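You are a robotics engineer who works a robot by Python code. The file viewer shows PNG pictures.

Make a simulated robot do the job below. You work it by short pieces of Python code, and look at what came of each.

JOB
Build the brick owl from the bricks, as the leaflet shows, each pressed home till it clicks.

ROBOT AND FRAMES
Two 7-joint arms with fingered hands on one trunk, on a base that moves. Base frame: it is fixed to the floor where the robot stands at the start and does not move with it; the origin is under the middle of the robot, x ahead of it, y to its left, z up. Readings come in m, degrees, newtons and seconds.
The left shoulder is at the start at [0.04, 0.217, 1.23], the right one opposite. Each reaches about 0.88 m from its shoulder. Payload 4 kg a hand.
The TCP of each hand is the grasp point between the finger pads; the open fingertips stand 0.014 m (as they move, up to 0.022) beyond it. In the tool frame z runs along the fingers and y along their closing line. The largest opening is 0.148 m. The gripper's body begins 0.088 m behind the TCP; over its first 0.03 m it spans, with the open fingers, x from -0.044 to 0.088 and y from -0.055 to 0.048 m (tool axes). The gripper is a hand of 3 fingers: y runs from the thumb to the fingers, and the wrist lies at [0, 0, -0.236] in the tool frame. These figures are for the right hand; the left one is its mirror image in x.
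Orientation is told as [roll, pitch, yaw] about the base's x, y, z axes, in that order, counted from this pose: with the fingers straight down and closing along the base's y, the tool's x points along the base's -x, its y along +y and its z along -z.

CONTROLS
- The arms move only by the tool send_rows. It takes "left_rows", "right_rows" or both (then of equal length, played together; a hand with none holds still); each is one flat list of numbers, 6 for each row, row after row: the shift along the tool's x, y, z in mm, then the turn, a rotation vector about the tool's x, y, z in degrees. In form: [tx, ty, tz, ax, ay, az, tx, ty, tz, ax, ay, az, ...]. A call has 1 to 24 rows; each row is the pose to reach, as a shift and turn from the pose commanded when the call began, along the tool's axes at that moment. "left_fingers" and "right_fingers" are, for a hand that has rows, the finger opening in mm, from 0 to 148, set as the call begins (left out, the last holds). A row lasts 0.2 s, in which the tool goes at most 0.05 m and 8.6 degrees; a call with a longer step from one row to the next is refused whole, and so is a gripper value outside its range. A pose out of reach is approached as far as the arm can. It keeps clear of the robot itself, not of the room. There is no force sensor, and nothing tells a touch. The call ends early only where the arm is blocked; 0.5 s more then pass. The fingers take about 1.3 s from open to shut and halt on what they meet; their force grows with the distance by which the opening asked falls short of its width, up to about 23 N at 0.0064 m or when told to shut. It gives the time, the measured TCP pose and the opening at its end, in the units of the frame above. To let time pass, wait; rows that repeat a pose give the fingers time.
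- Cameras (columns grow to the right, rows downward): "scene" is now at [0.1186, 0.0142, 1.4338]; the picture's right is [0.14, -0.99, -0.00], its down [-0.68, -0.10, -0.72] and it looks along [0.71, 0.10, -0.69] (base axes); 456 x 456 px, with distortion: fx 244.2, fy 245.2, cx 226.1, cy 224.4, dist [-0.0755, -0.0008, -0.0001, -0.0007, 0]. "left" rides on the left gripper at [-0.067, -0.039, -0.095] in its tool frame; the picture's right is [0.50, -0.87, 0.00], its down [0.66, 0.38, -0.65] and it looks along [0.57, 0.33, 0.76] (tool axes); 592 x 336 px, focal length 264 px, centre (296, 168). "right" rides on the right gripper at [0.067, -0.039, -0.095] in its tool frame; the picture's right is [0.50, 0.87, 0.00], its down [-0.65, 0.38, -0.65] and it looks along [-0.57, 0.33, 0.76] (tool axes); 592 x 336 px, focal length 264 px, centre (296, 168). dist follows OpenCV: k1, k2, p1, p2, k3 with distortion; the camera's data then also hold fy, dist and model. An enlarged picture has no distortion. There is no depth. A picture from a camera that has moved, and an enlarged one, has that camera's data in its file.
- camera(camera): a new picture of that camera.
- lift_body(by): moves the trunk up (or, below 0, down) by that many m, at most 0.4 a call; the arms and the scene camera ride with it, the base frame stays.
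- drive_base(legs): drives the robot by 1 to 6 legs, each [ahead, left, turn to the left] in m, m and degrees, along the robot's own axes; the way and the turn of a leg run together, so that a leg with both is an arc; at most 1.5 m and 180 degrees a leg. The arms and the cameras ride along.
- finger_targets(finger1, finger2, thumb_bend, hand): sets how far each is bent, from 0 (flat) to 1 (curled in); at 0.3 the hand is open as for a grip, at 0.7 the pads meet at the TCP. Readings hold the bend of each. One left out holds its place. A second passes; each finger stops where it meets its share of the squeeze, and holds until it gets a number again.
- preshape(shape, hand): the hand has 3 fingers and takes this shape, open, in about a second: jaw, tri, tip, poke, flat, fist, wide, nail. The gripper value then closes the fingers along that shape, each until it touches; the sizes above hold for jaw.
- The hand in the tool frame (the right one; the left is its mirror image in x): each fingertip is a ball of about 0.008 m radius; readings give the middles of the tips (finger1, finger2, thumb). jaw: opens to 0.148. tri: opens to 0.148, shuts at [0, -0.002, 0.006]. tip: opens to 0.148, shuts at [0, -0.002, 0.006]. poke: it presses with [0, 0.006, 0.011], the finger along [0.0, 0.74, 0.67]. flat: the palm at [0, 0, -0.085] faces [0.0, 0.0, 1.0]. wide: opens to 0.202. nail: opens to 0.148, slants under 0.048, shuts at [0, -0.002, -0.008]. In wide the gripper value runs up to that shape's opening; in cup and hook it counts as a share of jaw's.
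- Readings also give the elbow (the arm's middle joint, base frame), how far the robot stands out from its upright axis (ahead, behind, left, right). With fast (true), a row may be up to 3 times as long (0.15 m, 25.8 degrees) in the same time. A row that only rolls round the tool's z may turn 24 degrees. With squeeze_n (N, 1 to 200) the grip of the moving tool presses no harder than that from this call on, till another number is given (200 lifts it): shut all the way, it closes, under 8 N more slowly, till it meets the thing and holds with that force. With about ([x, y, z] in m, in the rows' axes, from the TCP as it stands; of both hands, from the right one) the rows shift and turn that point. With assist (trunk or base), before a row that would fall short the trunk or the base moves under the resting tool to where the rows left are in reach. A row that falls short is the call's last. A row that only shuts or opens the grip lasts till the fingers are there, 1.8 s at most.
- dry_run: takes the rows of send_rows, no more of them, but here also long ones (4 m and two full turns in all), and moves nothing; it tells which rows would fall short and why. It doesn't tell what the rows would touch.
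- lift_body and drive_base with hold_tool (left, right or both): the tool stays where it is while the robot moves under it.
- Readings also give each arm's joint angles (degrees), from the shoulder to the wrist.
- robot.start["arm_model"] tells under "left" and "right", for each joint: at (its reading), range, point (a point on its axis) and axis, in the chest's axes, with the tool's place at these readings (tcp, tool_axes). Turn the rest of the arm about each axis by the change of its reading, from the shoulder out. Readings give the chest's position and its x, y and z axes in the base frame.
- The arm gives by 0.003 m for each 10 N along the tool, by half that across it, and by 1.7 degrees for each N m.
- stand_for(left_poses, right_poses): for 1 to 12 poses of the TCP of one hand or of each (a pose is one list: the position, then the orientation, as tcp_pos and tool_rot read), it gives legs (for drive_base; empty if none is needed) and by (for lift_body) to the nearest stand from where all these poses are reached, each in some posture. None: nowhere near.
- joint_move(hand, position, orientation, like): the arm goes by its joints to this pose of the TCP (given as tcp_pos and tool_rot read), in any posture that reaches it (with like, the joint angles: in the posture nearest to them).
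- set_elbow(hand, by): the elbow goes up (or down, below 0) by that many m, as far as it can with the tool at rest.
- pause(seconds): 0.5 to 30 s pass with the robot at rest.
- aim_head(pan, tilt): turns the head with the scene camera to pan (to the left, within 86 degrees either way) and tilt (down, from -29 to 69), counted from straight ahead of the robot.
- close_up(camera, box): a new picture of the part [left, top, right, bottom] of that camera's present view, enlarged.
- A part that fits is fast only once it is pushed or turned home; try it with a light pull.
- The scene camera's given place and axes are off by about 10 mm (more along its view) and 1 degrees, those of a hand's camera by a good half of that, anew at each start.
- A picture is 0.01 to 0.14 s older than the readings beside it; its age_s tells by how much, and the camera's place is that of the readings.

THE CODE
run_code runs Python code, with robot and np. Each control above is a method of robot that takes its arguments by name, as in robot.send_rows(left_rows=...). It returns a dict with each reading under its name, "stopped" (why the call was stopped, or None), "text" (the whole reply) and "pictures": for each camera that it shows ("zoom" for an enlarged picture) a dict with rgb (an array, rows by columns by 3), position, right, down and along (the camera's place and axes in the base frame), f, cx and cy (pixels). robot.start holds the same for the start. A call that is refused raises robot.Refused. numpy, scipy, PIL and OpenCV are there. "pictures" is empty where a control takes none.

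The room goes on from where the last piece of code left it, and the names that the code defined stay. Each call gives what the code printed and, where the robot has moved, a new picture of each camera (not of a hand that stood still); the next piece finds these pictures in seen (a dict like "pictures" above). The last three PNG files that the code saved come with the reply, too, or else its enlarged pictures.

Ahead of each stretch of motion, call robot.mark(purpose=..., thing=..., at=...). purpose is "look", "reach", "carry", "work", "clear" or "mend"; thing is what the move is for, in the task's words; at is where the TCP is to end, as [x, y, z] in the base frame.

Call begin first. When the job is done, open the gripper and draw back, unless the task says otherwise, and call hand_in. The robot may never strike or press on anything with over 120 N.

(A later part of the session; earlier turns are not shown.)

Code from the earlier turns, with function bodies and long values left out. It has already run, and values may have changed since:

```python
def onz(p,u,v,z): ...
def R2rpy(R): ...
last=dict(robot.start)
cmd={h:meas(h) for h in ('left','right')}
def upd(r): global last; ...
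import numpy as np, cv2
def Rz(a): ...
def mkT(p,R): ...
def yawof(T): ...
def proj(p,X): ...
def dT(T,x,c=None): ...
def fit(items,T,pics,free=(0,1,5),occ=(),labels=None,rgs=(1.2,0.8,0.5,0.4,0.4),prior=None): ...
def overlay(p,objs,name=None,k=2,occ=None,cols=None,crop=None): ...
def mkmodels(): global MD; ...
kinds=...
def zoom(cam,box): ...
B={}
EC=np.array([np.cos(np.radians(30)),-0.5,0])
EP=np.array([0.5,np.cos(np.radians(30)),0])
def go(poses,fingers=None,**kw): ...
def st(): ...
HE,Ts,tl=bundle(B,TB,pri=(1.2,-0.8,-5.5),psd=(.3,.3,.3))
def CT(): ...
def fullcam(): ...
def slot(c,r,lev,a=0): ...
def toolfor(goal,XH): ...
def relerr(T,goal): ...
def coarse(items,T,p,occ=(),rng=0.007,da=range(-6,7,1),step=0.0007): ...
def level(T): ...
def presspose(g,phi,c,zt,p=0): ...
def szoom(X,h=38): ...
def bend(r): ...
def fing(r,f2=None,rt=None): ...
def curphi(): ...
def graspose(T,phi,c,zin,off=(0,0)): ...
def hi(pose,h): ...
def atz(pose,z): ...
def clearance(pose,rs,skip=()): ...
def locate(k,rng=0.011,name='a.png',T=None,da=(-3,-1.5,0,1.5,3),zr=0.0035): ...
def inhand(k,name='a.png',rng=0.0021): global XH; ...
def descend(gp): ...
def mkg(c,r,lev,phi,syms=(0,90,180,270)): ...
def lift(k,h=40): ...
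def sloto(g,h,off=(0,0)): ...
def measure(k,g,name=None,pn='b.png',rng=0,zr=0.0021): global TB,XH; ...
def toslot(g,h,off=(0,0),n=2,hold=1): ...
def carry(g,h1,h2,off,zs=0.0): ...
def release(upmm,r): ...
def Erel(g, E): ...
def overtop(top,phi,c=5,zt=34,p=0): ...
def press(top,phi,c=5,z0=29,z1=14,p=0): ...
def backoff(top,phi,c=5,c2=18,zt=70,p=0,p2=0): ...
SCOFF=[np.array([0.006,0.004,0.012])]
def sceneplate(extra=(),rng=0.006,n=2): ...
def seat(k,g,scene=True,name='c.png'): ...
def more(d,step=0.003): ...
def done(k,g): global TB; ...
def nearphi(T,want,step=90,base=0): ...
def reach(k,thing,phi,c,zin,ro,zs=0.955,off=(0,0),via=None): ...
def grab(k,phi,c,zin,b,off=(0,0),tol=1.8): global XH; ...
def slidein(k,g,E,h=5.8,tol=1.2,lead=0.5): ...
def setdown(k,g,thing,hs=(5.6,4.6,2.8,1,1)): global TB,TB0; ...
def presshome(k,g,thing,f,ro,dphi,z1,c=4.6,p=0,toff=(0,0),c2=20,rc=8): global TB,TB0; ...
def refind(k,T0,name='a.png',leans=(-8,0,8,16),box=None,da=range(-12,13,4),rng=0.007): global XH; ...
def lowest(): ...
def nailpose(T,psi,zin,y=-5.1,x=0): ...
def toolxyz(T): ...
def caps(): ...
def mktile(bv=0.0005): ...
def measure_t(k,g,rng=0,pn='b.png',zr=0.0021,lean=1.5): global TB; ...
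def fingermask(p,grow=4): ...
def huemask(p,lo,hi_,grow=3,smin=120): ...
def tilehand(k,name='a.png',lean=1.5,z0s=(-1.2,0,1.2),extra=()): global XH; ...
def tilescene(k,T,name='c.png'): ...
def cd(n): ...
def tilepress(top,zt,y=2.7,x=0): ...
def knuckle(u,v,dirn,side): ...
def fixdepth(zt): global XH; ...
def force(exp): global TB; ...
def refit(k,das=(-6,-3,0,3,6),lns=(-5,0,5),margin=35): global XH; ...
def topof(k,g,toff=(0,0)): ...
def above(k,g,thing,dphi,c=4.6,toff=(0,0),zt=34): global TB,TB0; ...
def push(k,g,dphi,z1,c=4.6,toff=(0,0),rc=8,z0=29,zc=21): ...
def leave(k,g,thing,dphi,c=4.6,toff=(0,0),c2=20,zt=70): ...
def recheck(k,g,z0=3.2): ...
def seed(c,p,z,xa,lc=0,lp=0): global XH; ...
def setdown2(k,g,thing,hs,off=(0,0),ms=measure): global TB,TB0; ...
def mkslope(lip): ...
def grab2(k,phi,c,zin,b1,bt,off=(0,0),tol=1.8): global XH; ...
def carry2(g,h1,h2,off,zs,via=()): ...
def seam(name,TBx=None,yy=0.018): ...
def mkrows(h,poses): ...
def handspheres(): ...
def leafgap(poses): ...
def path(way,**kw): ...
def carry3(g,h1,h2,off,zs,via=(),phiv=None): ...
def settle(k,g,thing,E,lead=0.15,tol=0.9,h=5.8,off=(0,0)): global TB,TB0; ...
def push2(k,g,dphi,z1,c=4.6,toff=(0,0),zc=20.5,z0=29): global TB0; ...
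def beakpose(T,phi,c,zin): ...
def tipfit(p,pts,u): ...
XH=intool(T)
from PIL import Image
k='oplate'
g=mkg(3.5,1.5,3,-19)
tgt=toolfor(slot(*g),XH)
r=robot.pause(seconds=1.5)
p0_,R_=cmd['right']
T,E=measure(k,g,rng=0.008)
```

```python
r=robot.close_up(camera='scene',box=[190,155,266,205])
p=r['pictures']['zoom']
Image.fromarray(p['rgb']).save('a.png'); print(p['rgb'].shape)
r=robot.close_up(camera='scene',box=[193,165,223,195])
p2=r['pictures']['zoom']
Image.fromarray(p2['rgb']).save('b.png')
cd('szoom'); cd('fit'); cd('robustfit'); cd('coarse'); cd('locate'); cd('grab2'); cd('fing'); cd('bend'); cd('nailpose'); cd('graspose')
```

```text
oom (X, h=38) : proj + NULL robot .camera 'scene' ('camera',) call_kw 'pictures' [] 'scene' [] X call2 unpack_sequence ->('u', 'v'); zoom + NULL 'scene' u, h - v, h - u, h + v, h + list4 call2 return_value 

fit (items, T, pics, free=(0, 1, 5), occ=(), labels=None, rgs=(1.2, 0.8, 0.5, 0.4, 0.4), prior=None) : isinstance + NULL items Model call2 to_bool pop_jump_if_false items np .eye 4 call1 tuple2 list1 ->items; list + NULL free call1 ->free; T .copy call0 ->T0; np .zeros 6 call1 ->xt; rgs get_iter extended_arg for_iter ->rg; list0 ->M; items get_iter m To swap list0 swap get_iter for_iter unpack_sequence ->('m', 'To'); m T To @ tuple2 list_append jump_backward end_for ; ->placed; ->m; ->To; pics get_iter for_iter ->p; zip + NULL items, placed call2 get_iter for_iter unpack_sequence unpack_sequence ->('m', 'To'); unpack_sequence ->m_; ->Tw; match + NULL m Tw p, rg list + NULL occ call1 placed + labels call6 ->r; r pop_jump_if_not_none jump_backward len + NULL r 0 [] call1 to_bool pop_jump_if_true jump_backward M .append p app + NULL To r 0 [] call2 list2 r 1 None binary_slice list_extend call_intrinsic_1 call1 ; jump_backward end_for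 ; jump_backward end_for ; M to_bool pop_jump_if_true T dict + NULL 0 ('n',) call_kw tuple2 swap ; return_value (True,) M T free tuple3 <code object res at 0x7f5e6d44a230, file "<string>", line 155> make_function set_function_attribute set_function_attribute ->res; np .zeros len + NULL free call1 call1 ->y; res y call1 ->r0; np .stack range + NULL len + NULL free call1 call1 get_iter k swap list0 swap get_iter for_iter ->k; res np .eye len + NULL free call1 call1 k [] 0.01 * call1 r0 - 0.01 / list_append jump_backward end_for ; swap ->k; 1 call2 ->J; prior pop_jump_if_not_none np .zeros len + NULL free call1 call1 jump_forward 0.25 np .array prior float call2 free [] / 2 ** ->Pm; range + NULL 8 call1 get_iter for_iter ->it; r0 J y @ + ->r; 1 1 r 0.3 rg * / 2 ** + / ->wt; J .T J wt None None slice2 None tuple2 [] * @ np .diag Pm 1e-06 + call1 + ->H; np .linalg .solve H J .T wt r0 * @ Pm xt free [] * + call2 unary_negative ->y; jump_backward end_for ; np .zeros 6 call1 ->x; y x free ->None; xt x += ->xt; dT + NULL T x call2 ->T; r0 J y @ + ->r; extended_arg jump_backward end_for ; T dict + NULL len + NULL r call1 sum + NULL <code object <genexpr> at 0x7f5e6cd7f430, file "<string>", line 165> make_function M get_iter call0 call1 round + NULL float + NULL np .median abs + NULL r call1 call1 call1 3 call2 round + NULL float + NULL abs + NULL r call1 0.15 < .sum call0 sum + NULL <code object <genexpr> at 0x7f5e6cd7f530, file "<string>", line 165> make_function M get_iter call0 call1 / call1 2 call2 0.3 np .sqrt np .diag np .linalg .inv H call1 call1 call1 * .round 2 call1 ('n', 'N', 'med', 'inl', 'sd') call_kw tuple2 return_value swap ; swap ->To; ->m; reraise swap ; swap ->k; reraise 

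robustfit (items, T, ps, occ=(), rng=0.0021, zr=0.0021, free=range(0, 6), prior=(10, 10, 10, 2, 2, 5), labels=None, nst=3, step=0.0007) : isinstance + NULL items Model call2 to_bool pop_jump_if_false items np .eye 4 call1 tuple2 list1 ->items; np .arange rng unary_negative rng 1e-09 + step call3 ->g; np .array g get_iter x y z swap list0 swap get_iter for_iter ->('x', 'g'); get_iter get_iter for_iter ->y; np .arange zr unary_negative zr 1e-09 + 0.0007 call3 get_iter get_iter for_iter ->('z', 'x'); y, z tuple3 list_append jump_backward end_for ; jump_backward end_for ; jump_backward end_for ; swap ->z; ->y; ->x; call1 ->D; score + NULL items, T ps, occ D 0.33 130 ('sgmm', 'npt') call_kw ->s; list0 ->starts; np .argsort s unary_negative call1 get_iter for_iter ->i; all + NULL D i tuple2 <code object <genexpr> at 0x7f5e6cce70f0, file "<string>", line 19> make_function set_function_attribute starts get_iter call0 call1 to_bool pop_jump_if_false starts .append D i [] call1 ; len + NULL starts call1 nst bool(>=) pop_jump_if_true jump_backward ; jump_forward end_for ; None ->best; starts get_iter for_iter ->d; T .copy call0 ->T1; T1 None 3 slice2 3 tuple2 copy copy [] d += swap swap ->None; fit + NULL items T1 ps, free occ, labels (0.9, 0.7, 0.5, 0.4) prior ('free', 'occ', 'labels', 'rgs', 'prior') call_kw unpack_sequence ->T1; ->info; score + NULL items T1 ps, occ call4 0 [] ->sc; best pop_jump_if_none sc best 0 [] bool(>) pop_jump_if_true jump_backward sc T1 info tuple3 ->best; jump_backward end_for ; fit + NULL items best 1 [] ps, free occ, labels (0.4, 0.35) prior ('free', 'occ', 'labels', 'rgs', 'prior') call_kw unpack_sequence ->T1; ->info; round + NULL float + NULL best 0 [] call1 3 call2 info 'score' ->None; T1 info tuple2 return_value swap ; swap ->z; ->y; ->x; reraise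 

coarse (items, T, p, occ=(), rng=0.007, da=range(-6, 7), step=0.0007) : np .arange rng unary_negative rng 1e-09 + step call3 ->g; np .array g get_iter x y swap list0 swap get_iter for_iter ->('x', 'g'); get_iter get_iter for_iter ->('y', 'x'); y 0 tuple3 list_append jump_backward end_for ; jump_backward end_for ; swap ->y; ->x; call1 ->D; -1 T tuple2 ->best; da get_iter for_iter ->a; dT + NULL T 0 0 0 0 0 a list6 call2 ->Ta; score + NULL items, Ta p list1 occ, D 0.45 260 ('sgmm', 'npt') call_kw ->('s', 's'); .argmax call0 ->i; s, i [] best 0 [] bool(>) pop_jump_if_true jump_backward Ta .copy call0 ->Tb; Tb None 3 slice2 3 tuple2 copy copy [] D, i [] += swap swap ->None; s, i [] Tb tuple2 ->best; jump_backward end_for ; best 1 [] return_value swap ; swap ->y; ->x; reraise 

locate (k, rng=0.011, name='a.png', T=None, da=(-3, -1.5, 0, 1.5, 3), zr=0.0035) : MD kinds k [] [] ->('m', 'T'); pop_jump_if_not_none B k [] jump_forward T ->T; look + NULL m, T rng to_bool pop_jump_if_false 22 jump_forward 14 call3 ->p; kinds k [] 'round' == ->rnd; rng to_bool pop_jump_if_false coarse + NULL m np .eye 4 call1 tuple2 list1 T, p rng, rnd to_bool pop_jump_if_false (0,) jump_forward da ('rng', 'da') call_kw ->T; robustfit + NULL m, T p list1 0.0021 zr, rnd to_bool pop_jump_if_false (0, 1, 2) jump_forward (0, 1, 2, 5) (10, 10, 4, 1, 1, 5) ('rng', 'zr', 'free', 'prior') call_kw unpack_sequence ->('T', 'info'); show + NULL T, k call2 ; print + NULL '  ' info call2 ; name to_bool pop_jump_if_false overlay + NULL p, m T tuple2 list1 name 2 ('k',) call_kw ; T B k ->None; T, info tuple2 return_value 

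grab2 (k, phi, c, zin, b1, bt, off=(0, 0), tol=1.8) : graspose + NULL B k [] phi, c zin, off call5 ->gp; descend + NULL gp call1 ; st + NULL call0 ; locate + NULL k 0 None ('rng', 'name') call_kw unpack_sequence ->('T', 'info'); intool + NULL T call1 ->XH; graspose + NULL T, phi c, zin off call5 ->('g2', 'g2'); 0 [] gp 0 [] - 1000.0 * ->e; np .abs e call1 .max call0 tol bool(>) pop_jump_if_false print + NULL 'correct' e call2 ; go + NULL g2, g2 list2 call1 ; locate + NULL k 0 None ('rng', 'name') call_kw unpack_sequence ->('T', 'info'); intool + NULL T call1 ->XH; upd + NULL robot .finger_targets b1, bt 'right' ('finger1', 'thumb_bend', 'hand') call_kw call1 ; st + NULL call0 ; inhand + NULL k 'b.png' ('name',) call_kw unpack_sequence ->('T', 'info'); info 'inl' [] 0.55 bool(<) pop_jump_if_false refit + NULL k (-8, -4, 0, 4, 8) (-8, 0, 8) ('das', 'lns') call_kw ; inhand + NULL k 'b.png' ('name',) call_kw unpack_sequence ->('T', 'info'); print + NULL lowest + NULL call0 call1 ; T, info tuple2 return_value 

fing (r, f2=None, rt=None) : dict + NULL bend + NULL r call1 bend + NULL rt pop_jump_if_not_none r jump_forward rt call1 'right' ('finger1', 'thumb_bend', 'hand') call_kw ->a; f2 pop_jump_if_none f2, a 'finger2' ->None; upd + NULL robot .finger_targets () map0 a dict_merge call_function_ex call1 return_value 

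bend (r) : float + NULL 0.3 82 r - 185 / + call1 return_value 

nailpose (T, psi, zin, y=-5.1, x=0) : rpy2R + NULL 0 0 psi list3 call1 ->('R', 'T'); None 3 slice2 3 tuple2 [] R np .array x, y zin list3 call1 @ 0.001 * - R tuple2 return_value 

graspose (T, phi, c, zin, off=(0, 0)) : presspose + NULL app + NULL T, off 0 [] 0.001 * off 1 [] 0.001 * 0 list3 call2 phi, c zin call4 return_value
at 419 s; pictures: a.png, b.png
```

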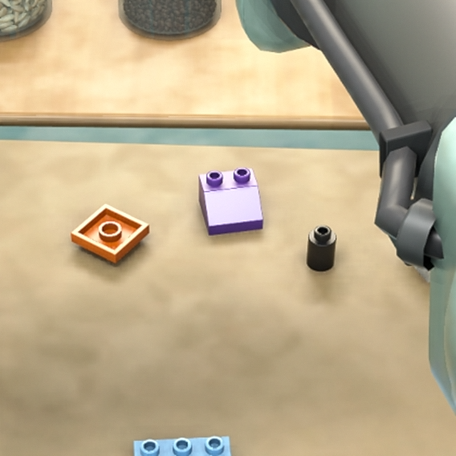

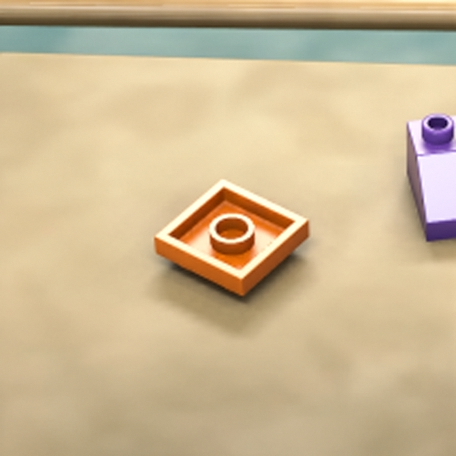

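```python
for n in ['handspheres','knuckle','tipfit','leafgap','presspose','Rphi','path','smooth','go','lowest','clearance','tipsW','drawtool','camT','fullcam','intool','CT','ik','fk']:
    print('=====',n); 
    try: cd(n)
    except Exception as e: print(e)
r=robot.close_up(camera='scene',box=[45,140,185,280])
p=r['pictures']['zoom']
Image.fromarray(p['rgb']).resize((1000,1000),Image.LANCZOS).save('a.png')
print(robot.start['text'][:6000])
```

```text
da ang / call2 call1 tuple2 [] ->t; int + NULL np .ceil t -1 [] 1.04 * call1 call1 ->N; list0 ->out; np .linspace 0 t -1 [] N 1 + call3 1 None binary_slice get_iter for_iter ->x; np .interp x t np .arange n call1 call3 ->f; min + NULL int + NULL f call1 n 2 - call2 ->i; f i - ->u; out .append Pd, i [] 1 u - * Pd, i 1 + [] u * + dense, i [] 1 [] Rot .from_rotvec u Rot .from_matrix dense, i [] 1 [] .T dense, i 1 + [] 1 [] @ call1 .as_rotvec call0 * call1 .as_matrix call0 @ tuple2 call1 ; jump_backward end_for ; np .array way -1 [] 0 [] float call2 way -1 [] 1 [] tuple2 out -1 ->None; out return_value swap ; swap ->w; reraise swap ; swap ->d; reraise swap ; swap ->i; reraise swap ; swap ->b; ->a; reraise 

===== go
go (poses, fingers=None, **kw) : range + NULL 0 len + NULL poses call1 24 call3 get_iter for_iter ->i; poses, i i 24 + binary_slice ->ch; dict + NULL () 'right_rows' mkrows + NULL 'right' ch call2 map1 kw dict_merge call_function_ex ->a; fingers pop_jump_if_none i 0 bool(==) pop_jump_if_false float + NULL fingers call1 a 'right_fingers' ->None; upd + NULL robot .send_rows () map0 a dict_merge call_function_ex call1 ->('r', 'ch'); -1 [] cmd 'right' ->None; r 'stopped' [] to_bool pop_jump_if_true 'short' r 'text' [] contains_op pop_jump_if_true jump_backward print + NULL '!!' r 'text' [] call2 ; r swap ; return_value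 end_for ; r return_value 

===== lowest
lowest () : list0 ->o; np .array last 'right_fingertips' [] call1 0 2 list2 [] get_iter for_iter ->t; np .hypot t None 2 binary_slice call_function_ex ->r; np .r_ t None 2 binary_slice r / 0 tuple2 [] ->('u', 't'); u 0.005 * + 0 0 np .interp r list0 (0.008, 0.02, 0.039, 0.082) list_extend list0 (0.008, 0.007, 0.0053, 0) list_extend call3 list3 + ->c; o .append round + NULL app + NULL np .linalg .inv XH call1 c call2 2 [] 0.008 - 1000 * 1 call2 call1 ; jump_backward end_for ; o return_value 

===== clearance
clearance (pose, rs, skip=()) : mkT + NULL pose call_function_ex ->T; list0 ->out; zip + NULL list0 ((0.866, 0.5), (-0.866, 0.5), (0, -1)) list_extend rs call2 get_iter extended_arg for_iter unpack_sequence ->u; unpack_sequence ->('r', 'z'); np .r_ u 0 tuple2 [] ->u; np .radians np .clip 48 0.45 r 8 - * - -20 48 call3 call1 ->s; u, r 3 + * 0.001 * 0 0 z 1 + 0.001 * list3 + ->('a', 'a'); 0.024 u np .sin s call1 * 0 0 np .cos s call1 unary_negative list3 + * + ->('b', 'u'); 0.045 * list0 (0, 0, -0.09) list_extend + ->c; app + NULL T np .array (0, 0.5, 1) get_iter t swap list0 swap get_iter for_iter ->('t', 'a'); b, a - t * + list_append jump_backward end_for ; swap ->t; (0.15, 0.3) get_iter t swap list0 swap get_iter for_iter ->('t', 'b'); c, b - t * + list_append jump_backward end_for ; swap ->t; + call1 call2 ->Pts; (999, None) ->best; B .items call0 get_iter extended_arg for_iter unpack_sequence ->k; ->Tk; k, skip contains_op pop_jump_if_true k dict + NULL PLACED call1 contains_op pop_jump_if_false jump_backward MD kinds k [] [] ->m; app + NULL np .linalg .inv Tk call1 Pts call2 ->L; m .h 0.004 + ->h; np .linalg .norm np .maximum np .abs L 0 0 h 2 / list3 - call1 m .a m .b h 2 / list3 - 0 call2 1 ('axis',) call_kw .min call0 1000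 * 12 - ->d; d best 0 [] bool(<) pop_jump_if_true jump_backward round + NULL float + NULL d call1 1 call2 k tuple2 ->best; extended_arg jump_backward end_for ; out .append best call1 ; extended_arg jump_backward end_for ; out return_value swap ; swap ->t; reraise swap ; swap ->t; reraise 

===== tipsW
tipsW (r=None) : r copy to_bool pop_jump_if_true ; last ->r; meas + NULL 'right' r call2 unpack_sequence ->('p', 'R'); np .array r 'right_fingertips' [] call1 R .T @ p + return_value 

===== drawtool
drawtool (p, name, k=2, HEm=None) : withcam + NULL p, HEm pop_jump_if_not_none HE jump_forward HEm call2 ->q; cv2 .resize np .asarray p 'rgb' [] call1 .astype np .uint8 call1 None k, k cv2 .INTER_CUBIC ('fx', 'fy', 'interpolation') call_kw ->im; np .array last 'right_fingertips' [] call1 get_iter extended_arg for_iter ->c; c, q 'position' [] - ->d; np .linalg .norm d call1 ->('D', 'd'); D /= ->d; np .cross d list0 (0, 0, 1) list_extend call2 ->('a', 'a'); np .linalg .norm a call1 /= ->a; np .cross d, a call2 ->b; np .linspace 0 2 np .pi * 60 call3 None None slice2 None tuple2 [] ->t; proj + NULL q, c 0.008 a np .cos t call1 * b np .sin t call1 * + * + call2 k * ->uv; cv2 .polylines im np .int32 uv call1 list1 True (255, 0, 0) 1 cv2 .LINE_AA call6 ; extended_arg jump_backward end_for ; Image .fromarray im call1 .save name call1 ; return_const 

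===== camT
camT (p) : np .c_ p 'right' [] p 'down' [] p 'along' [] tuple3 [] ->R; np .linalg .svd R call1 unpack_sequence ->('U', '_'); ->Vt; mkT + NULL p 'position' [] U, Vt @ call2 return_value 

===== fullcam
fullcam () : withcam + NULL dict + NULL 264.0 296.0 168.0 ('f', 'cx', 'cy') call_kw CT + NULL call0 HE @ call2 return_value 

===== intool
intool (T) : np .linalg .inv CT + NULL call0 call1 T @ ->X; np .c_ EC EP list0 (0, 0, 1) list_extend tuple3 [] ->('G', 'G'); .T X None 3 slice2 3 tuple2 [] @ 1000 * ->('t', 'G'); .T X None 3 slice2 2 tuple2 [] @ ->up; G .T X None 3 slice2 0 tuple2 [] @ ->ax; print + NULL '  in hand: c %.2f p %.2f z %.2f | lean c %.2f p %.2f | x-axis %.2f' list0 t list_extend np .degrees up 0 [] call1 list_append np .degrees up 1 [] call1 list_append np .degrees np .arctan2 ax 1 [] ax 0 [] call2 call1 list_append call_intrinsic_1 % call1 ; X return_value 

===== CT
CT () : mkT + NULL cmd 'right' [] call_function_ex return_value 

===== ik
ik (h, p, R, base, q0=None, cz=1.229) : Rot .from_euler 'z' base 2 [] True ('degrees',) call_kw .as_matrix call0 ->Rb; Rb .T np .array p call1 np .array base 0 [] base 1 [] cz list3 call1 - @ np .array list0 (0.005, 0, 0) list_extend call1 - ->pl; Rb .T R @ ->Rl; AM h [] ->m; np .array m 'range' [] call1 ->rg; np .array q0 pop_jump_if_not_none m 'at' [] jump_forward q0 call1 ->q0; Rl h pl tuple3 <code object f at 0x7f5e6e955f10, file "code8", line 20> make_function set_function_attribute ->f; rg None None slice2 0 tuple2 [] .copy call0 ->('lo', 'rg'); None None slice2 1 tuple2 [] .copy call0 ->hi; -720 lo 6 ->None; 720 hi 6 ->None; least_squares + NULL f np .clip q0, lo 1 + hi 1 - call3 lo, hi tuple2 ('bounds',) call_kw ->s; s .x np .linalg .norm s .fun None 6 binary_slice call1 tuple2 return_value 

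===== fk
fk (h, q) : AM h [] ->m; np .eye 4 call1 ->T; list0 ->pts; range + NULL 7 call1 get_iter for_iter ->i; np .array m 'axis' [] i [] call1 ->('a', 'a'); np .linalg .norm a call1 / ->a; np .array m 'point' [] i [] call1 ->p; pts .append T np .r_ p 1 tuple2 [] @ None 3 binary_slice call1 ; Rot .from_rotvec a np .radians q, i [] m 'at' [] i [] - call1 * call1 .as_matrix call0 ->Ri; np .eye 4 call1 ->('Ti', 'Ri'); Ti None 3 slice2 None 3 slice2 tuple2 ->None; p, Ri p @ - Ti None 3 slice2 3 tuple2 ->None; T, Ti @ ->T; jump_backward end_for ; T np .r_ m 'tcp' [] 1 tuple2 [] @ None 3 binary_slice T None 3 slice2 None 3 slice2 tuple2 [] np .array m 'tool_axes' [] call1 .T @ np .array pts call1 tuple3 return_value 

clock: 0.0
left_tcp_pos: [0.3804, 0.2451, 1.093]
left_tool_rot: [-0.1, 0.1, 0.0]
left_gripper_width: 0.1478
left_shape: jaw
left_bend: [0.3, 0.3, 0.3]
left_fingertips: [[-0.0709, 0.041, 0.006], [0.0713, 0.0407, 0.0063], [-0.0001, -0.082, 0.0057]]
left_joint angles: [96.3, 54.3, -76.5, 126.6, -121.9, 128.6, -61.8]
left_elbow: [0.2761, 0.4935, 1.2619]
right_tcp_pos: [0.4295, -0.141, 1.1195]
right_tool_rot: [-0.1, 0.1, 0.0]
right_gripper_width: 0.148
right_shape: jaw
right_bend: [0.3, 0.3, 0.3]
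right_fingertips: [[0.0706, 0.0403, 0.0059], [-0.0701, 0.0413, 0.0057], [0.0, -0.0817, 0.0064]]
right_joint angles: [98.4, 34.8, -76.4, 113.0, -123.9, 131.0, 123.0]
right_elbow: [0.3501, -0.4011, 1.2831]
trunk travel left (down, up): [-0.4, 0.106]
robot x, y, heading: [0.0015, -0.0004, 0.3]
stands out: [0.512, 0.276, 0.566, 0.469]
chest position: [0.0048, -0.0001, 1.2291]
chest axes: [[1.0, 0.0, -0.0043], [0.0, 1.0, -0.0005], [0.0043, 0.0005, 1.0]]
head pan, tilt: [8.3, 43.6]
at 419 s; pictures: a.png
```

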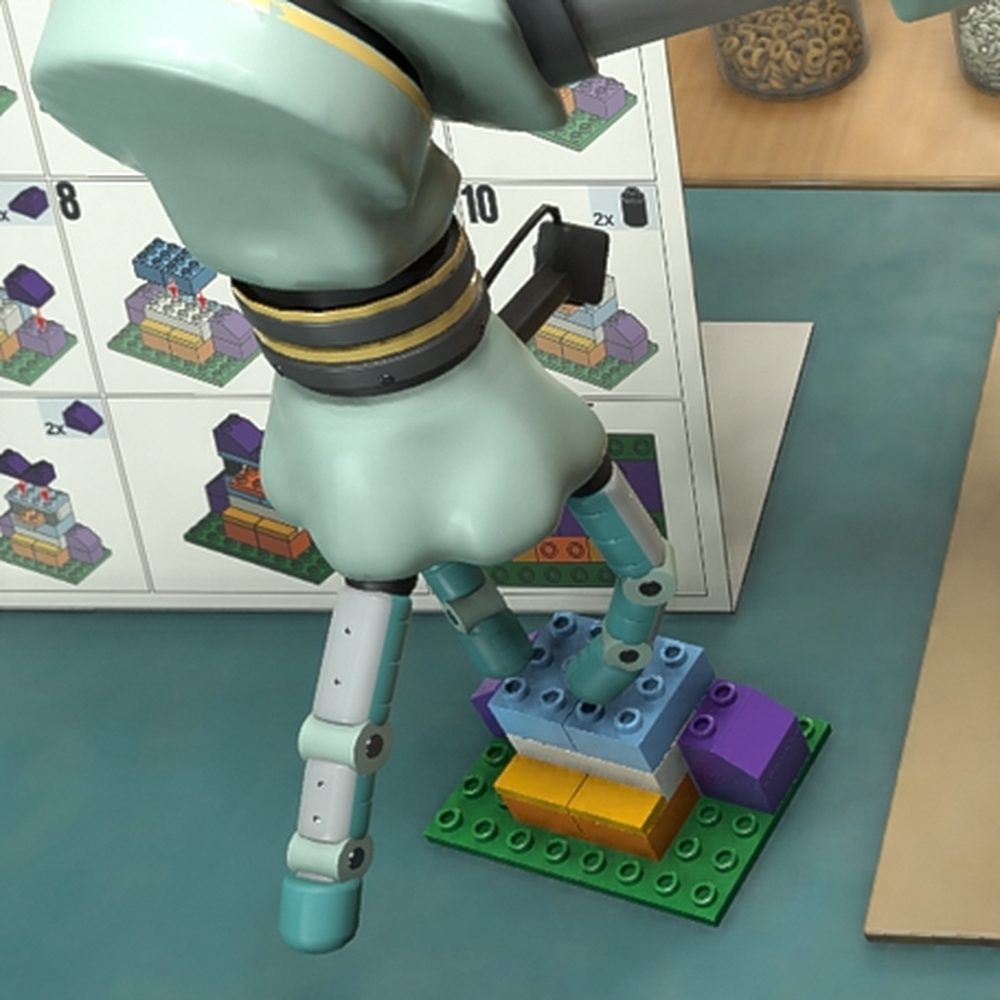

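```python
for n in ['handspheres','knuckle','tipfit','presspose','Rphi']:
    print('=====',n); 
    try: cd(n)
    except Exception as e: print(e)
print(EC,EP,HE)
r=robot.camera(camera='right')
Image.fromarray(r['pictures']['right']['rgb']).resize((1776,1008),Image.LANCZOS).save('a.png')
print(last['right_fingertips'],last['right_bend'])
```

```text
===== handspheres
handspheres () : list0 (0.075, -0.043, -0.1) list_extend 0.035 tuple2 list0 (0, 0, -0.11) list_extend 0.06 tuple2 list0 (0, 0, -0.17) list_extend 0.05 tuple2 list0 (0, 0, -0.25) list_extend 0.06 tuple2 list4 ->S; np .array last 'right_fingertips' [] call1 get_iter for_iter ->t; np .hypot t None 2 binary_slice call_function_ex ->r; np .r_ t None 2 binary_slice r / 0 tuple2 [] ->u; S, t u 0.005 * + list0 (0, 0, 0.005) list_extend + 0.012 tuple2 u, r 0.75 * 0.03 + * 0 0 t 2 [] 0.02 - list3 + 0.013 tuple2 u, r 0.5 * 0.04 + * list0 (0, 0, -0.05) list_extend + 0.014 tuple2 list3 += ->S; jump_backward end_for ; S return_value 

===== knuckle
knuckle (u, v, dirn, side) : ray + NULL fc u, v call3 unpack_sequence ->('o', 'd'); app + NULL np .linalg .inv Tt call1 o call2 ->o; Tt None 3 slice2 None 3 slice2 tuple2 [] .T d @ ->d; np .array dirn 1 [] unary_negative dirn 0 [] 0.0 list3 call1 ->('n', 'n'); np .sign n, o @ call1 *= ->n; side, n o @ - n, d @ / ->('t', 'o'); t, d * + ->X; X None 2 binary_slice dirn @ 1000.0 * .round 1 call1 X 2 [] 1000.0 * .round 1 call1 tuple2 return_value 

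===== tipfit
tipfit (p, pts, u) : np .linalg .inv CT + NULL call0 call1 ->Ti; list0 ->R_; pts get_iter for_iter unpack_sequence ->('a', 'b'); ray + NULL p, a 2 / b 2 / call3 unpack_sequence ->('o', 'd'); R_ .append app + NULL Ti, o call2 Ti None 3 slice2 None 3 slice2 tuple2 [] d @ np .linalg .norm d call1 / tuple2 call1 ; jump_backward end_for ; R_ u tuple2 <code object f at 0x7f5e6de172f0, file "code180", line 9> make_function set_function_attribute ->f; least_squares + NULL f list0 (28, 10, 9) list_extend call2 ->s; print + NULL 'r,z,rho' s .x .round 2 call1 'res' np .round s .fun 2 call2 call4 ; return_const 

===== presspose
presspose (g, phi, c, zt, p=0) : Rphi + NULL phi call1 ->('R', 'g'); R EC c * EP p * + np .array 0 0 zt list3 call1 + @ 0.001 * - R tuple2 return_value 

===== Rphi
Rphi (phi) : rpy2R + NULL 0 0 phi 150 + list3 call1 return_value 

[ 0.866 -0.5    0.   ] [0.5   0.866 0.   ] [[ 0.5081 -0.6593 -0.5542  0.0734]
 [ 0.8613  0.3845  0.3322 -0.041 ]
 [-0.0059 -0.6461  0.7632 -0.0988]
 [ 0.      0.      0.      1.    ]]
[[0.0152, 0.0086, 0.0063], [-0.0981, 0.0579, -0.0142], [0.0002, -0.0206, 0.0063]] [0.65, 0.0, 0.63]
at 419 s; pictures: a.png
```

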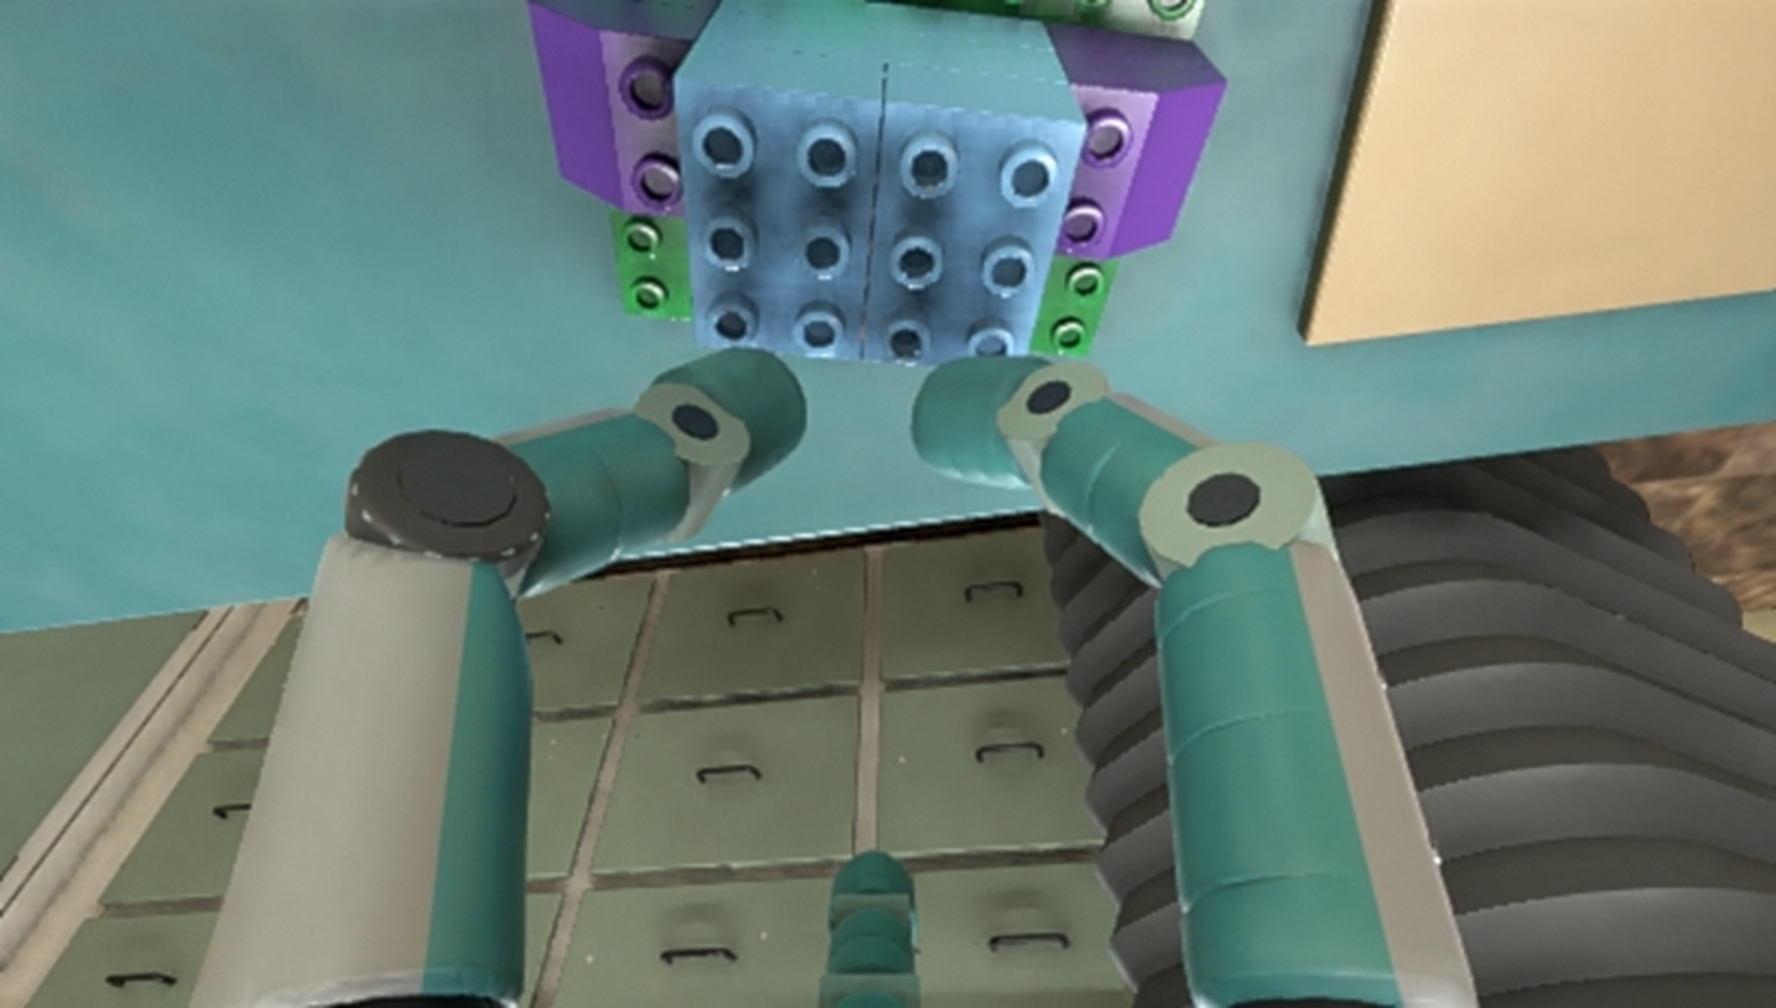

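```python
fc=fullcam(); Tt=CT()
u1=np.array([0.866,0.5]); ut=np.array([0,-1.0]); u2=np.array([-0.866,0.5])
for side in (0.009,0.011):
    print(side,'f1 DIP',knuckle(1048/3,396/3,u1,side),'PIP',knuckle(1223/3,500/3,u1,side))
    print(side,'th DIP',knuckle(695/3,421/3,ut,side),'PIP',knuckle(458/3,487/3,ut,side+0.001))
print(SCOFF)
cd('sceneplate'); cd('mkmodels'); cd('zoom'); cd('withcam'); cd('onz')
m=MD[kinds['oplate']]; print(kinds['oplate'],{a:(getattr(v,'shape',v)) for a,v in m.__dict__.items()})
print([a for a in dir(m) if not a.startswith('_')])
```

```text
0.009 f1 DIP (np.float64(33.6), np.float64(-5.1)) PIP (np.float64(47.7), np.float64(-36.0))
0.009 th DIP (np.float64(32.4), np.float64(-10.8)) PIP (np.float64(52.2), np.float64(-38.2))
0.011 f1 DIP (np.float64(33.9), np.float64(-8.1)) PIP (np.float64(47.6), np.float64(-38.0))
0.011 th DIP (np.float64(32.6), np.float64(-13.5)) PIP (np.float64(51.9), np.float64(-40.1))
[array([-0.0052,  0.0017,  0.0172])]
sceneplate (extra=(), rng=0.006, n=2) : assembly + NULL call0 list + NULL extra call1 + ->items; robot .camera 'scene' ('camera',) call_kw 'pictures' [] 'scene' [] ->full; level + NULL TB call1 ->('T', 'T'); None 3 slice2 3 tuple2 copy copy [] SCOFF 0 [] += swap swap ->None; proj + NULL full, T None 3 slice2 3 tuple2 [] 0 0 ZTOP 0 [] 2 / list3 + call2 unpack_sequence ->('u', 'v'); (0, 0.37) None n binary_slice get_iter d swap list0 swap get_iter for_iter ->d; zoom + NULL 'scene' u 38 - d + v 38 - d + u 38 + d + v 38 + d + list4 call2 list_append jump_backward end_for ; ->ps; ->d; ps get_iter for_iter ->p; caps + NULL call0 get_iter a b r swap list0 swap get_iter for_iter unpack_sequence ->('a', 'b'); ->('r', 'a'); SCOFF 0 [] + b SCOFF 0 [] + r 0.002 + tuple3 list_append jump_backward end_for ; swap ->r; ->b; ->a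; p 'caps' ->None; jump_backward end_for ; coarse + NULL items, T ps 0 [] rng (-1, 0, 1) 0.0006 ('rng', 'da', 'step') call_kw ->T; extra get_iter m To swap list0 swap get_iter for_iter unpack_sequence ->('m', 'To'); m, T To @ tuple2 list_append jump_backward end_for ; ->occ; ->m; ->To; fit + NULL items, T ps range + NULL 6 call1 (1.5, 1.2, 1, 0.8) (10, 10, 10, 1, 1, 2) ('free', 'rgs', 'prior') call_kw unpack_sequence ->T; ->info; fit + NULL assembly + NULL call0 T, ps range + NULL 6 call1 extra get_iter m To swap list0 swap get_iter for_iter unpack_sequence ->('m', 'To'); m, T To @ tuple2 list_append jump_backward end_for ; swap ->To; ->m; (1, 0.8, 0.7) (10, 10, 10, 1, 1, 2) ('free', 'occ', 'rgs', 'prior') call_kw unpack_sequence ->T; ->info; T TB - None 3 slice2 3 tuple2 [] SCOFF 0 ->None; T, ps info tuple3 return_value swap ; swap ->d; reraise swap ; swap ->r; ->b; ->a; reraise swap ; swap ->To; ->m; reraise swap ; swap ->To; ->m; reraise 

mkmodels () : dict + NULL Model + NULL 'brick' 8 6 HP call4 Model + NULL 'brick' 2 2 HB call4 Model + NULL 'brick' 4 2 HB call4 Model + NULL 'brick' 4 1 HB call4 Model + NULL 'brick' 2 3 HB call4 Model + NULL 'brick' 2 2 HP call4 Model + NULL 'brick' 4 3 HP call4 Model + NULL 'tile' 2 1 HP call4 Model + NULL 'slope' 2 2 HB call4 Model + NULL 'round' 1 1 HB call4 ('base', 'b22', 'b42', 'b41', 'b23', 'p22', 'p43', 'tile', 'slope', 'round') call_kw ->MD; return_const 

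zoom (cam, box) : robot .close_up cam, box get_iter b swap list0 swap get_iter for_iter ->b; float + NULL b call1 list_append jump_backward end_for ; swap ->b; ('camera', 'box') call_kw 'pictures' [] 'zoom' [] ->('p', 'cam'); p 'cam' ->None; mkT + NULL meas + NULL 'right' call1 call_function_ex p 'tool' ->None; p return_value swap ; swap ->b; reraise 

withcam (p, Tc) : p .items call0 get_iter k v swap map0 swap get_iter for_iter unpack_sequence ->('k', 'v'); k, v map_add jump_backward end_for ; ->q; ->k; ->v; Tc None 3 slice2 3 tuple2 [] .copy call0 q 'position' ->None; Tc None 3 slice2 0 tuple2 [] .copy call0 Tc None 3 slice2 1 tuple2 [] .copy call0 Tc None 3 slice2 2 tuple2 [] .copy call0 swap q 'right' ->None; q 'down' ->None; q 'along' ->None; q return_value swap ; swap ->v; ->k; reraise 

onz (p, u, v, z) : ray + NULL p, u v call3 unpack_sequence ->('o', 'd'); o, d z, o 2 [] - * d 2 [] / + return_value 

p22 {'g': {'gap': 0.0002, 'rs': 0.0047, 'ri': 0.0029, 'hs': 0.0037, 'lip': 0.0036, 'rr': 0.0078}, 'kind': 'brick', 'nx': 2, 'ny': 2, 'h': 0.0064, 'a': 0.0158, 'b': 0.0158, 'studs': [(-0.008, -0.008), (-0.008, 0.008), (0.008, -0.008), (0.008, 0.008)], 'planes': [((1, 0, 0), 0.0158), ((-1, 0, 0), 0.0158), ((0, 1, 0), 0.0158), ((0, -1, 0), 0.0158), ((0, 0, 1), 0.0064), ((0, 0, -1), 0)], 'cyl': [(-0.008, -0.008, 0.0047, 0.0064, 0.010100000000000001), (-0.008, 0.008, 0.0047, 0.0064, 0.010100000000000001), (0.008, -0.008, 0.0047, 0.0064, 0.010100000000000001), (0.008, 0.008, 0.0047, 0.0064, 0.010100000000000001)], 'P': (488, 3), 'T': (488, 3), 'L': (488,)}
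['L', 'P', 'T', 'a', 'b', 'curves', 'cyl', 'g', 'h', 'hides', 'kind', 'nx', 'ny', 'planes', 'studs']
at 419 s; pictures: none, as the robot has not moved
```

```python
full=robot.camera(camera='scene')['pictures']['scene']
pz=zoom('scene',[195,160,255,200])
print(pz['rgb'].shape, pz['f'])
RX=np.diag([1.,-1,-1])
res={}
for kk in ('slopeA','blk1'):
    m=MD[kinds[kk]]; T=B[kk].copy(); T[:3,3]+=SCOFF[0]
    T=coarse([(m,np.eye(4))],T,pz,rng=0.03,da=(0,),step=0.001)
    T,info=fit(m,T,[pz],free=(0,1,5) if kk!='blk1' else (0,1),rgs=(1.5,1.2,1,0.8))
    res[kk]=T; print(kk,T[:3,3]-B[kk][:3,3],yawof(T),yawof(B[kk]),info)
m=MD['p22']
u,v=proj(full,res['slopeA'][:3,3]); print(u,v)
X=onz(full,208.3,180.0,0.864+0.0101+SCOFF[0][2]); print(X)
T=mkT(X,Rz(45)[:3,:3]@RX)
T=coarse([(m,np.eye(4))],T,pz,rng=0.008,da=range(-20,21,4),step=0.001)
T,info=fit(m,T,[pz],free=(0,1,5),rgs=(1.5,1.2,1,0.8)); print(T[:3,3],yawof(T),info)
overlay(pz,[(m,T),(MD['slope'],res['slopeA']),(MD['round'],res['blk1'])],'a.png',k=3)
Tup=T.copy()
Image.fromarray(full['rgb']).resize((1368,1368),Image.LANCZOS).save('b.png')
```

```text
(456, 456, 3) 1843.0
slopeA [-0.005  -0.0008  0.0172] -171.28303476487096 -170.154100805124 {'n': 329, 'N': 344, 'med': 0.127, 'inl': 0.53, 'sd': array([0.05, 0.03, 0.16])}
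blk1 [-0.0056 -0.      0.0172] 0.9 0.9 {'n': 130, 'N': 139, 'med': 0.145, 'inl': 0.48, 'sd': array([0.09, 0.05])}
228.51469145390027 177.5890432709167
[0.9628 0.1033 0.8913]
[0.9631 0.1032 0.8913] 53.00283385162022 {'n': 210, 'N': 210, 'med': 0.078, 'inl': 0.82, 'sd': array([0.05, 0.04, 0.21])}
at 419 s; pictures: a.png, b.png
```

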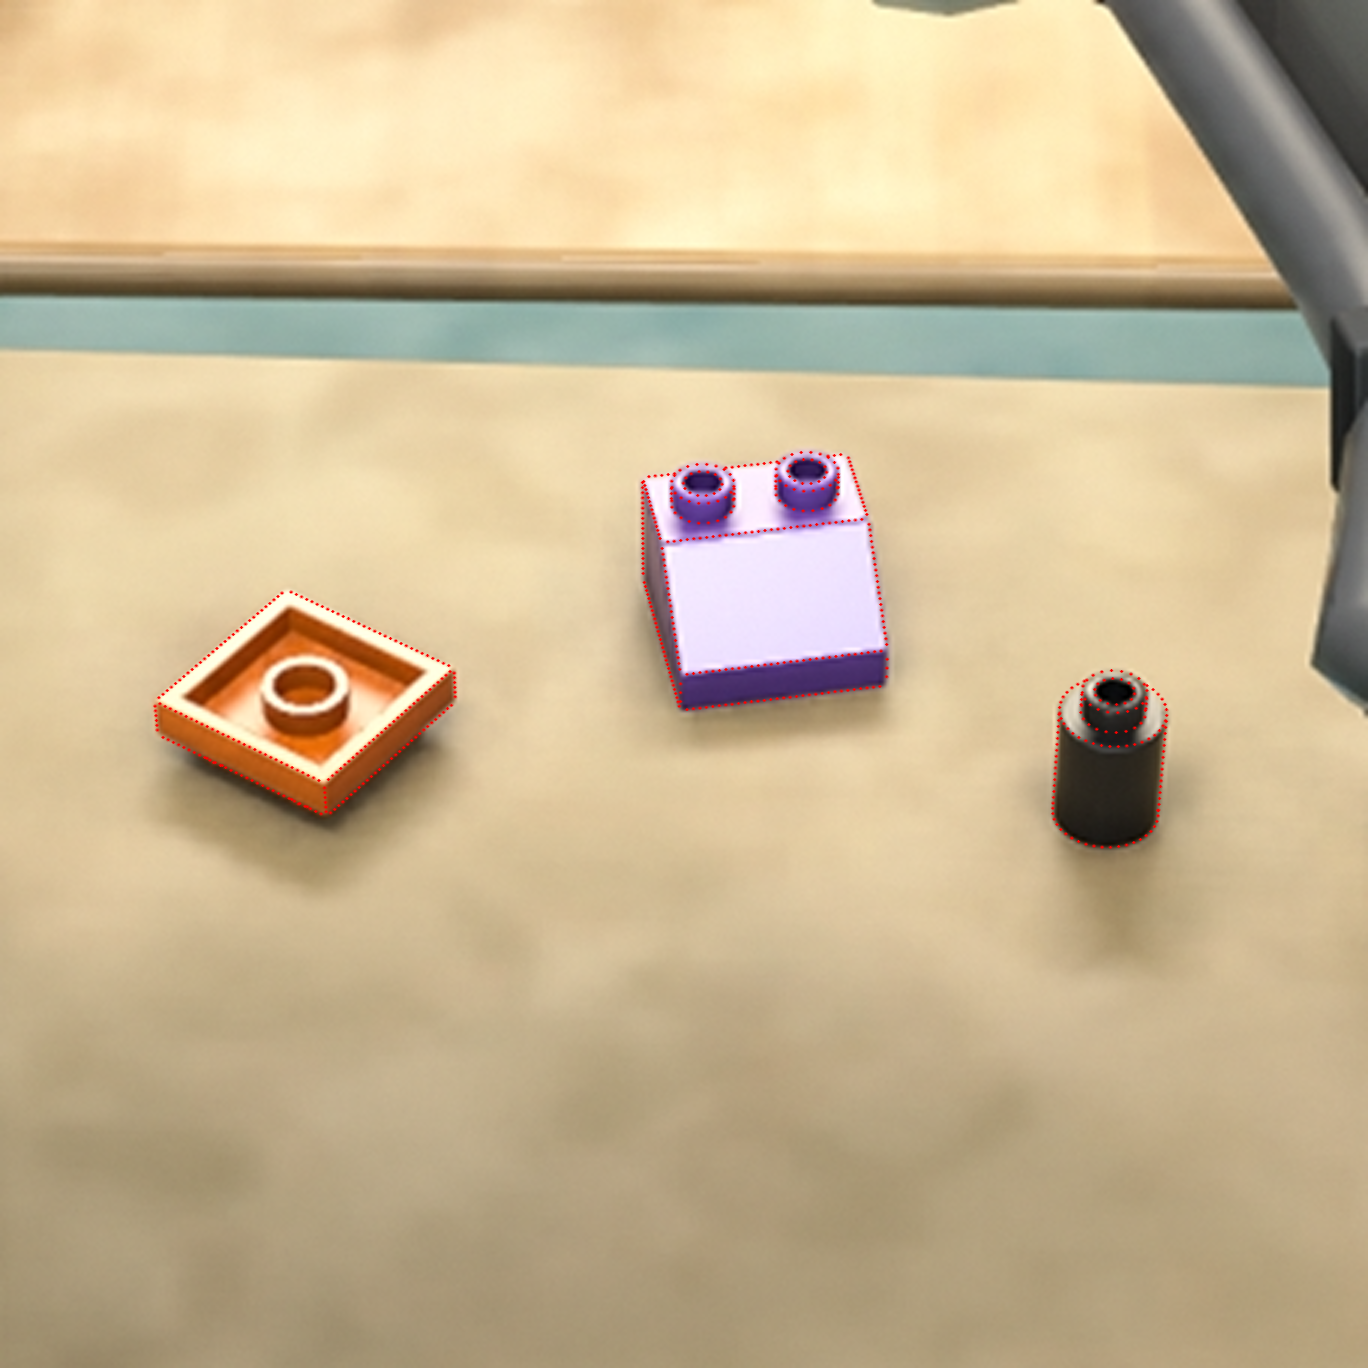

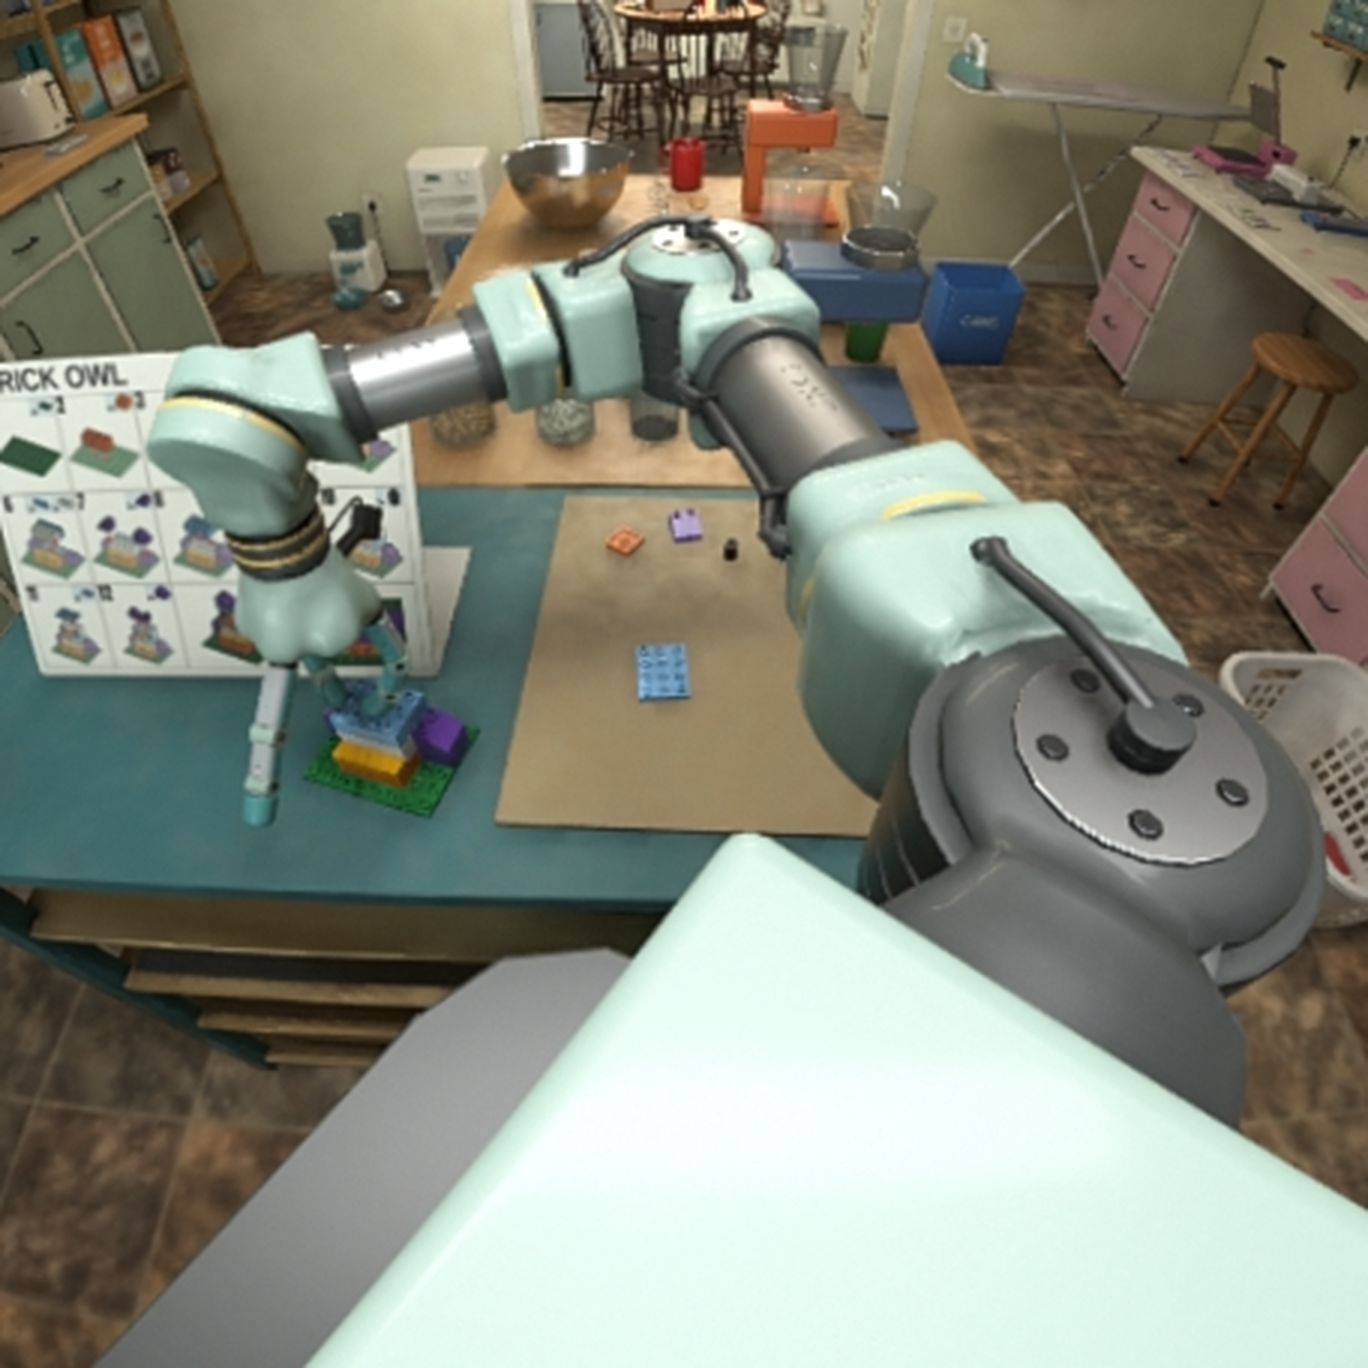

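```python
B['oplate']=Tup.copy(); B['oplate'][:3,3]-=[-0.0052,-0.0003,0.0172]; B['oplate']=dT(B['oplate'],[0,0,0,0,0,1.0])
print(B['oplate'].round(4))
robot.mark(purpose='mend',thing='orange 2x2 plate (lies upside down)',at=[0.963,0.107,0.885])
r=robot.finger_targets(finger1=bend(35),finger2=bend(35),thumb_bend=1.0,hand='right'); upd(r); st()
print(last['right_fingertips'],last['right_bend'])
r=robot.camera(camera='right')
Image.fromarray(r['pictures']['right']['rgb']).resize((1776,1008),Image.LANCZOS).save('a.png')
p=zoom('scene',[45,140,185,280])
Image.fromarray(p['rgb']).resize((1000,1000),Image.LANCZOS).save('b.png')
cd('leafgap'); cd('path')
```

```text
[[ 0.5877  0.809   0.      0.9683]
 [ 0.809  -0.5877  0.      0.1035]
 [ 0.      0.     -1.      0.8741]
 [ 0.      0.      0.      1.    ]]
tcp [680.4 309.8 958.2] err [-2.7 -1.3  2.1] roterr [ 0.05 -0.22  0.27] rot [1.3, -4.6, 136.6] w 0.0395 bend [0.55, 0.45, 1.0]
 tips r [35.9 53.5 27.5] z [  5.6  10.7 -38.2] q [88.1, 43.7, -93.9, 103.8, -119.6, 97.9, 35.3] t 420.9
[[0.031, 0.0181, 0.0056], [-0.046, 0.0274, 0.0107], [-0.0011, 0.0275, -0.0382]] [0.55, 0.45, 1.0]
leafgap (poses) : handspheres + NULL call0 ->S; 1 ->best; poses get_iter for_iter ->pp; mkT + NULL pp call_function_ex ->T; S get_iter for_iter unpack_sequence ->('c', 'r'); app + NULL T np .array c float call2 call2 unpack_sequence ->('x', 'y'); ->z; np .array 0.805 0.06 y 0.29 - * + 0.44 z 0.856 - * + x - 1.093 / 0.28 y - z 1.15 - list3 call1 ->d; d .max call0 0 bool(>) pop_jump_if_false np .linalg .norm np .maximum d 0 call2 call1 jump_forward d .max call0 ->d; min + NULL best, d r - call2 ->best; jump_backward end_for ; jump_backward end_for ; round + NULL best 1000.0 * call1 return_value 

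path (way, **kw) : _path + NULL way tuple1 map0 kw dict_merge call_function_ex unpack_sequence ->('ps', 'ok'); leafgap + NULL ps call1 ->gp_; print + NULL 'rows' len + NULL ps call1 'leaflet gap' gp_ call4 ; ps, ok copy to_bool pop_jump_if_false ; gp_ 12 > tuple2 return_value
at 421 s; pictures: scene, right, a.png, b.png
```

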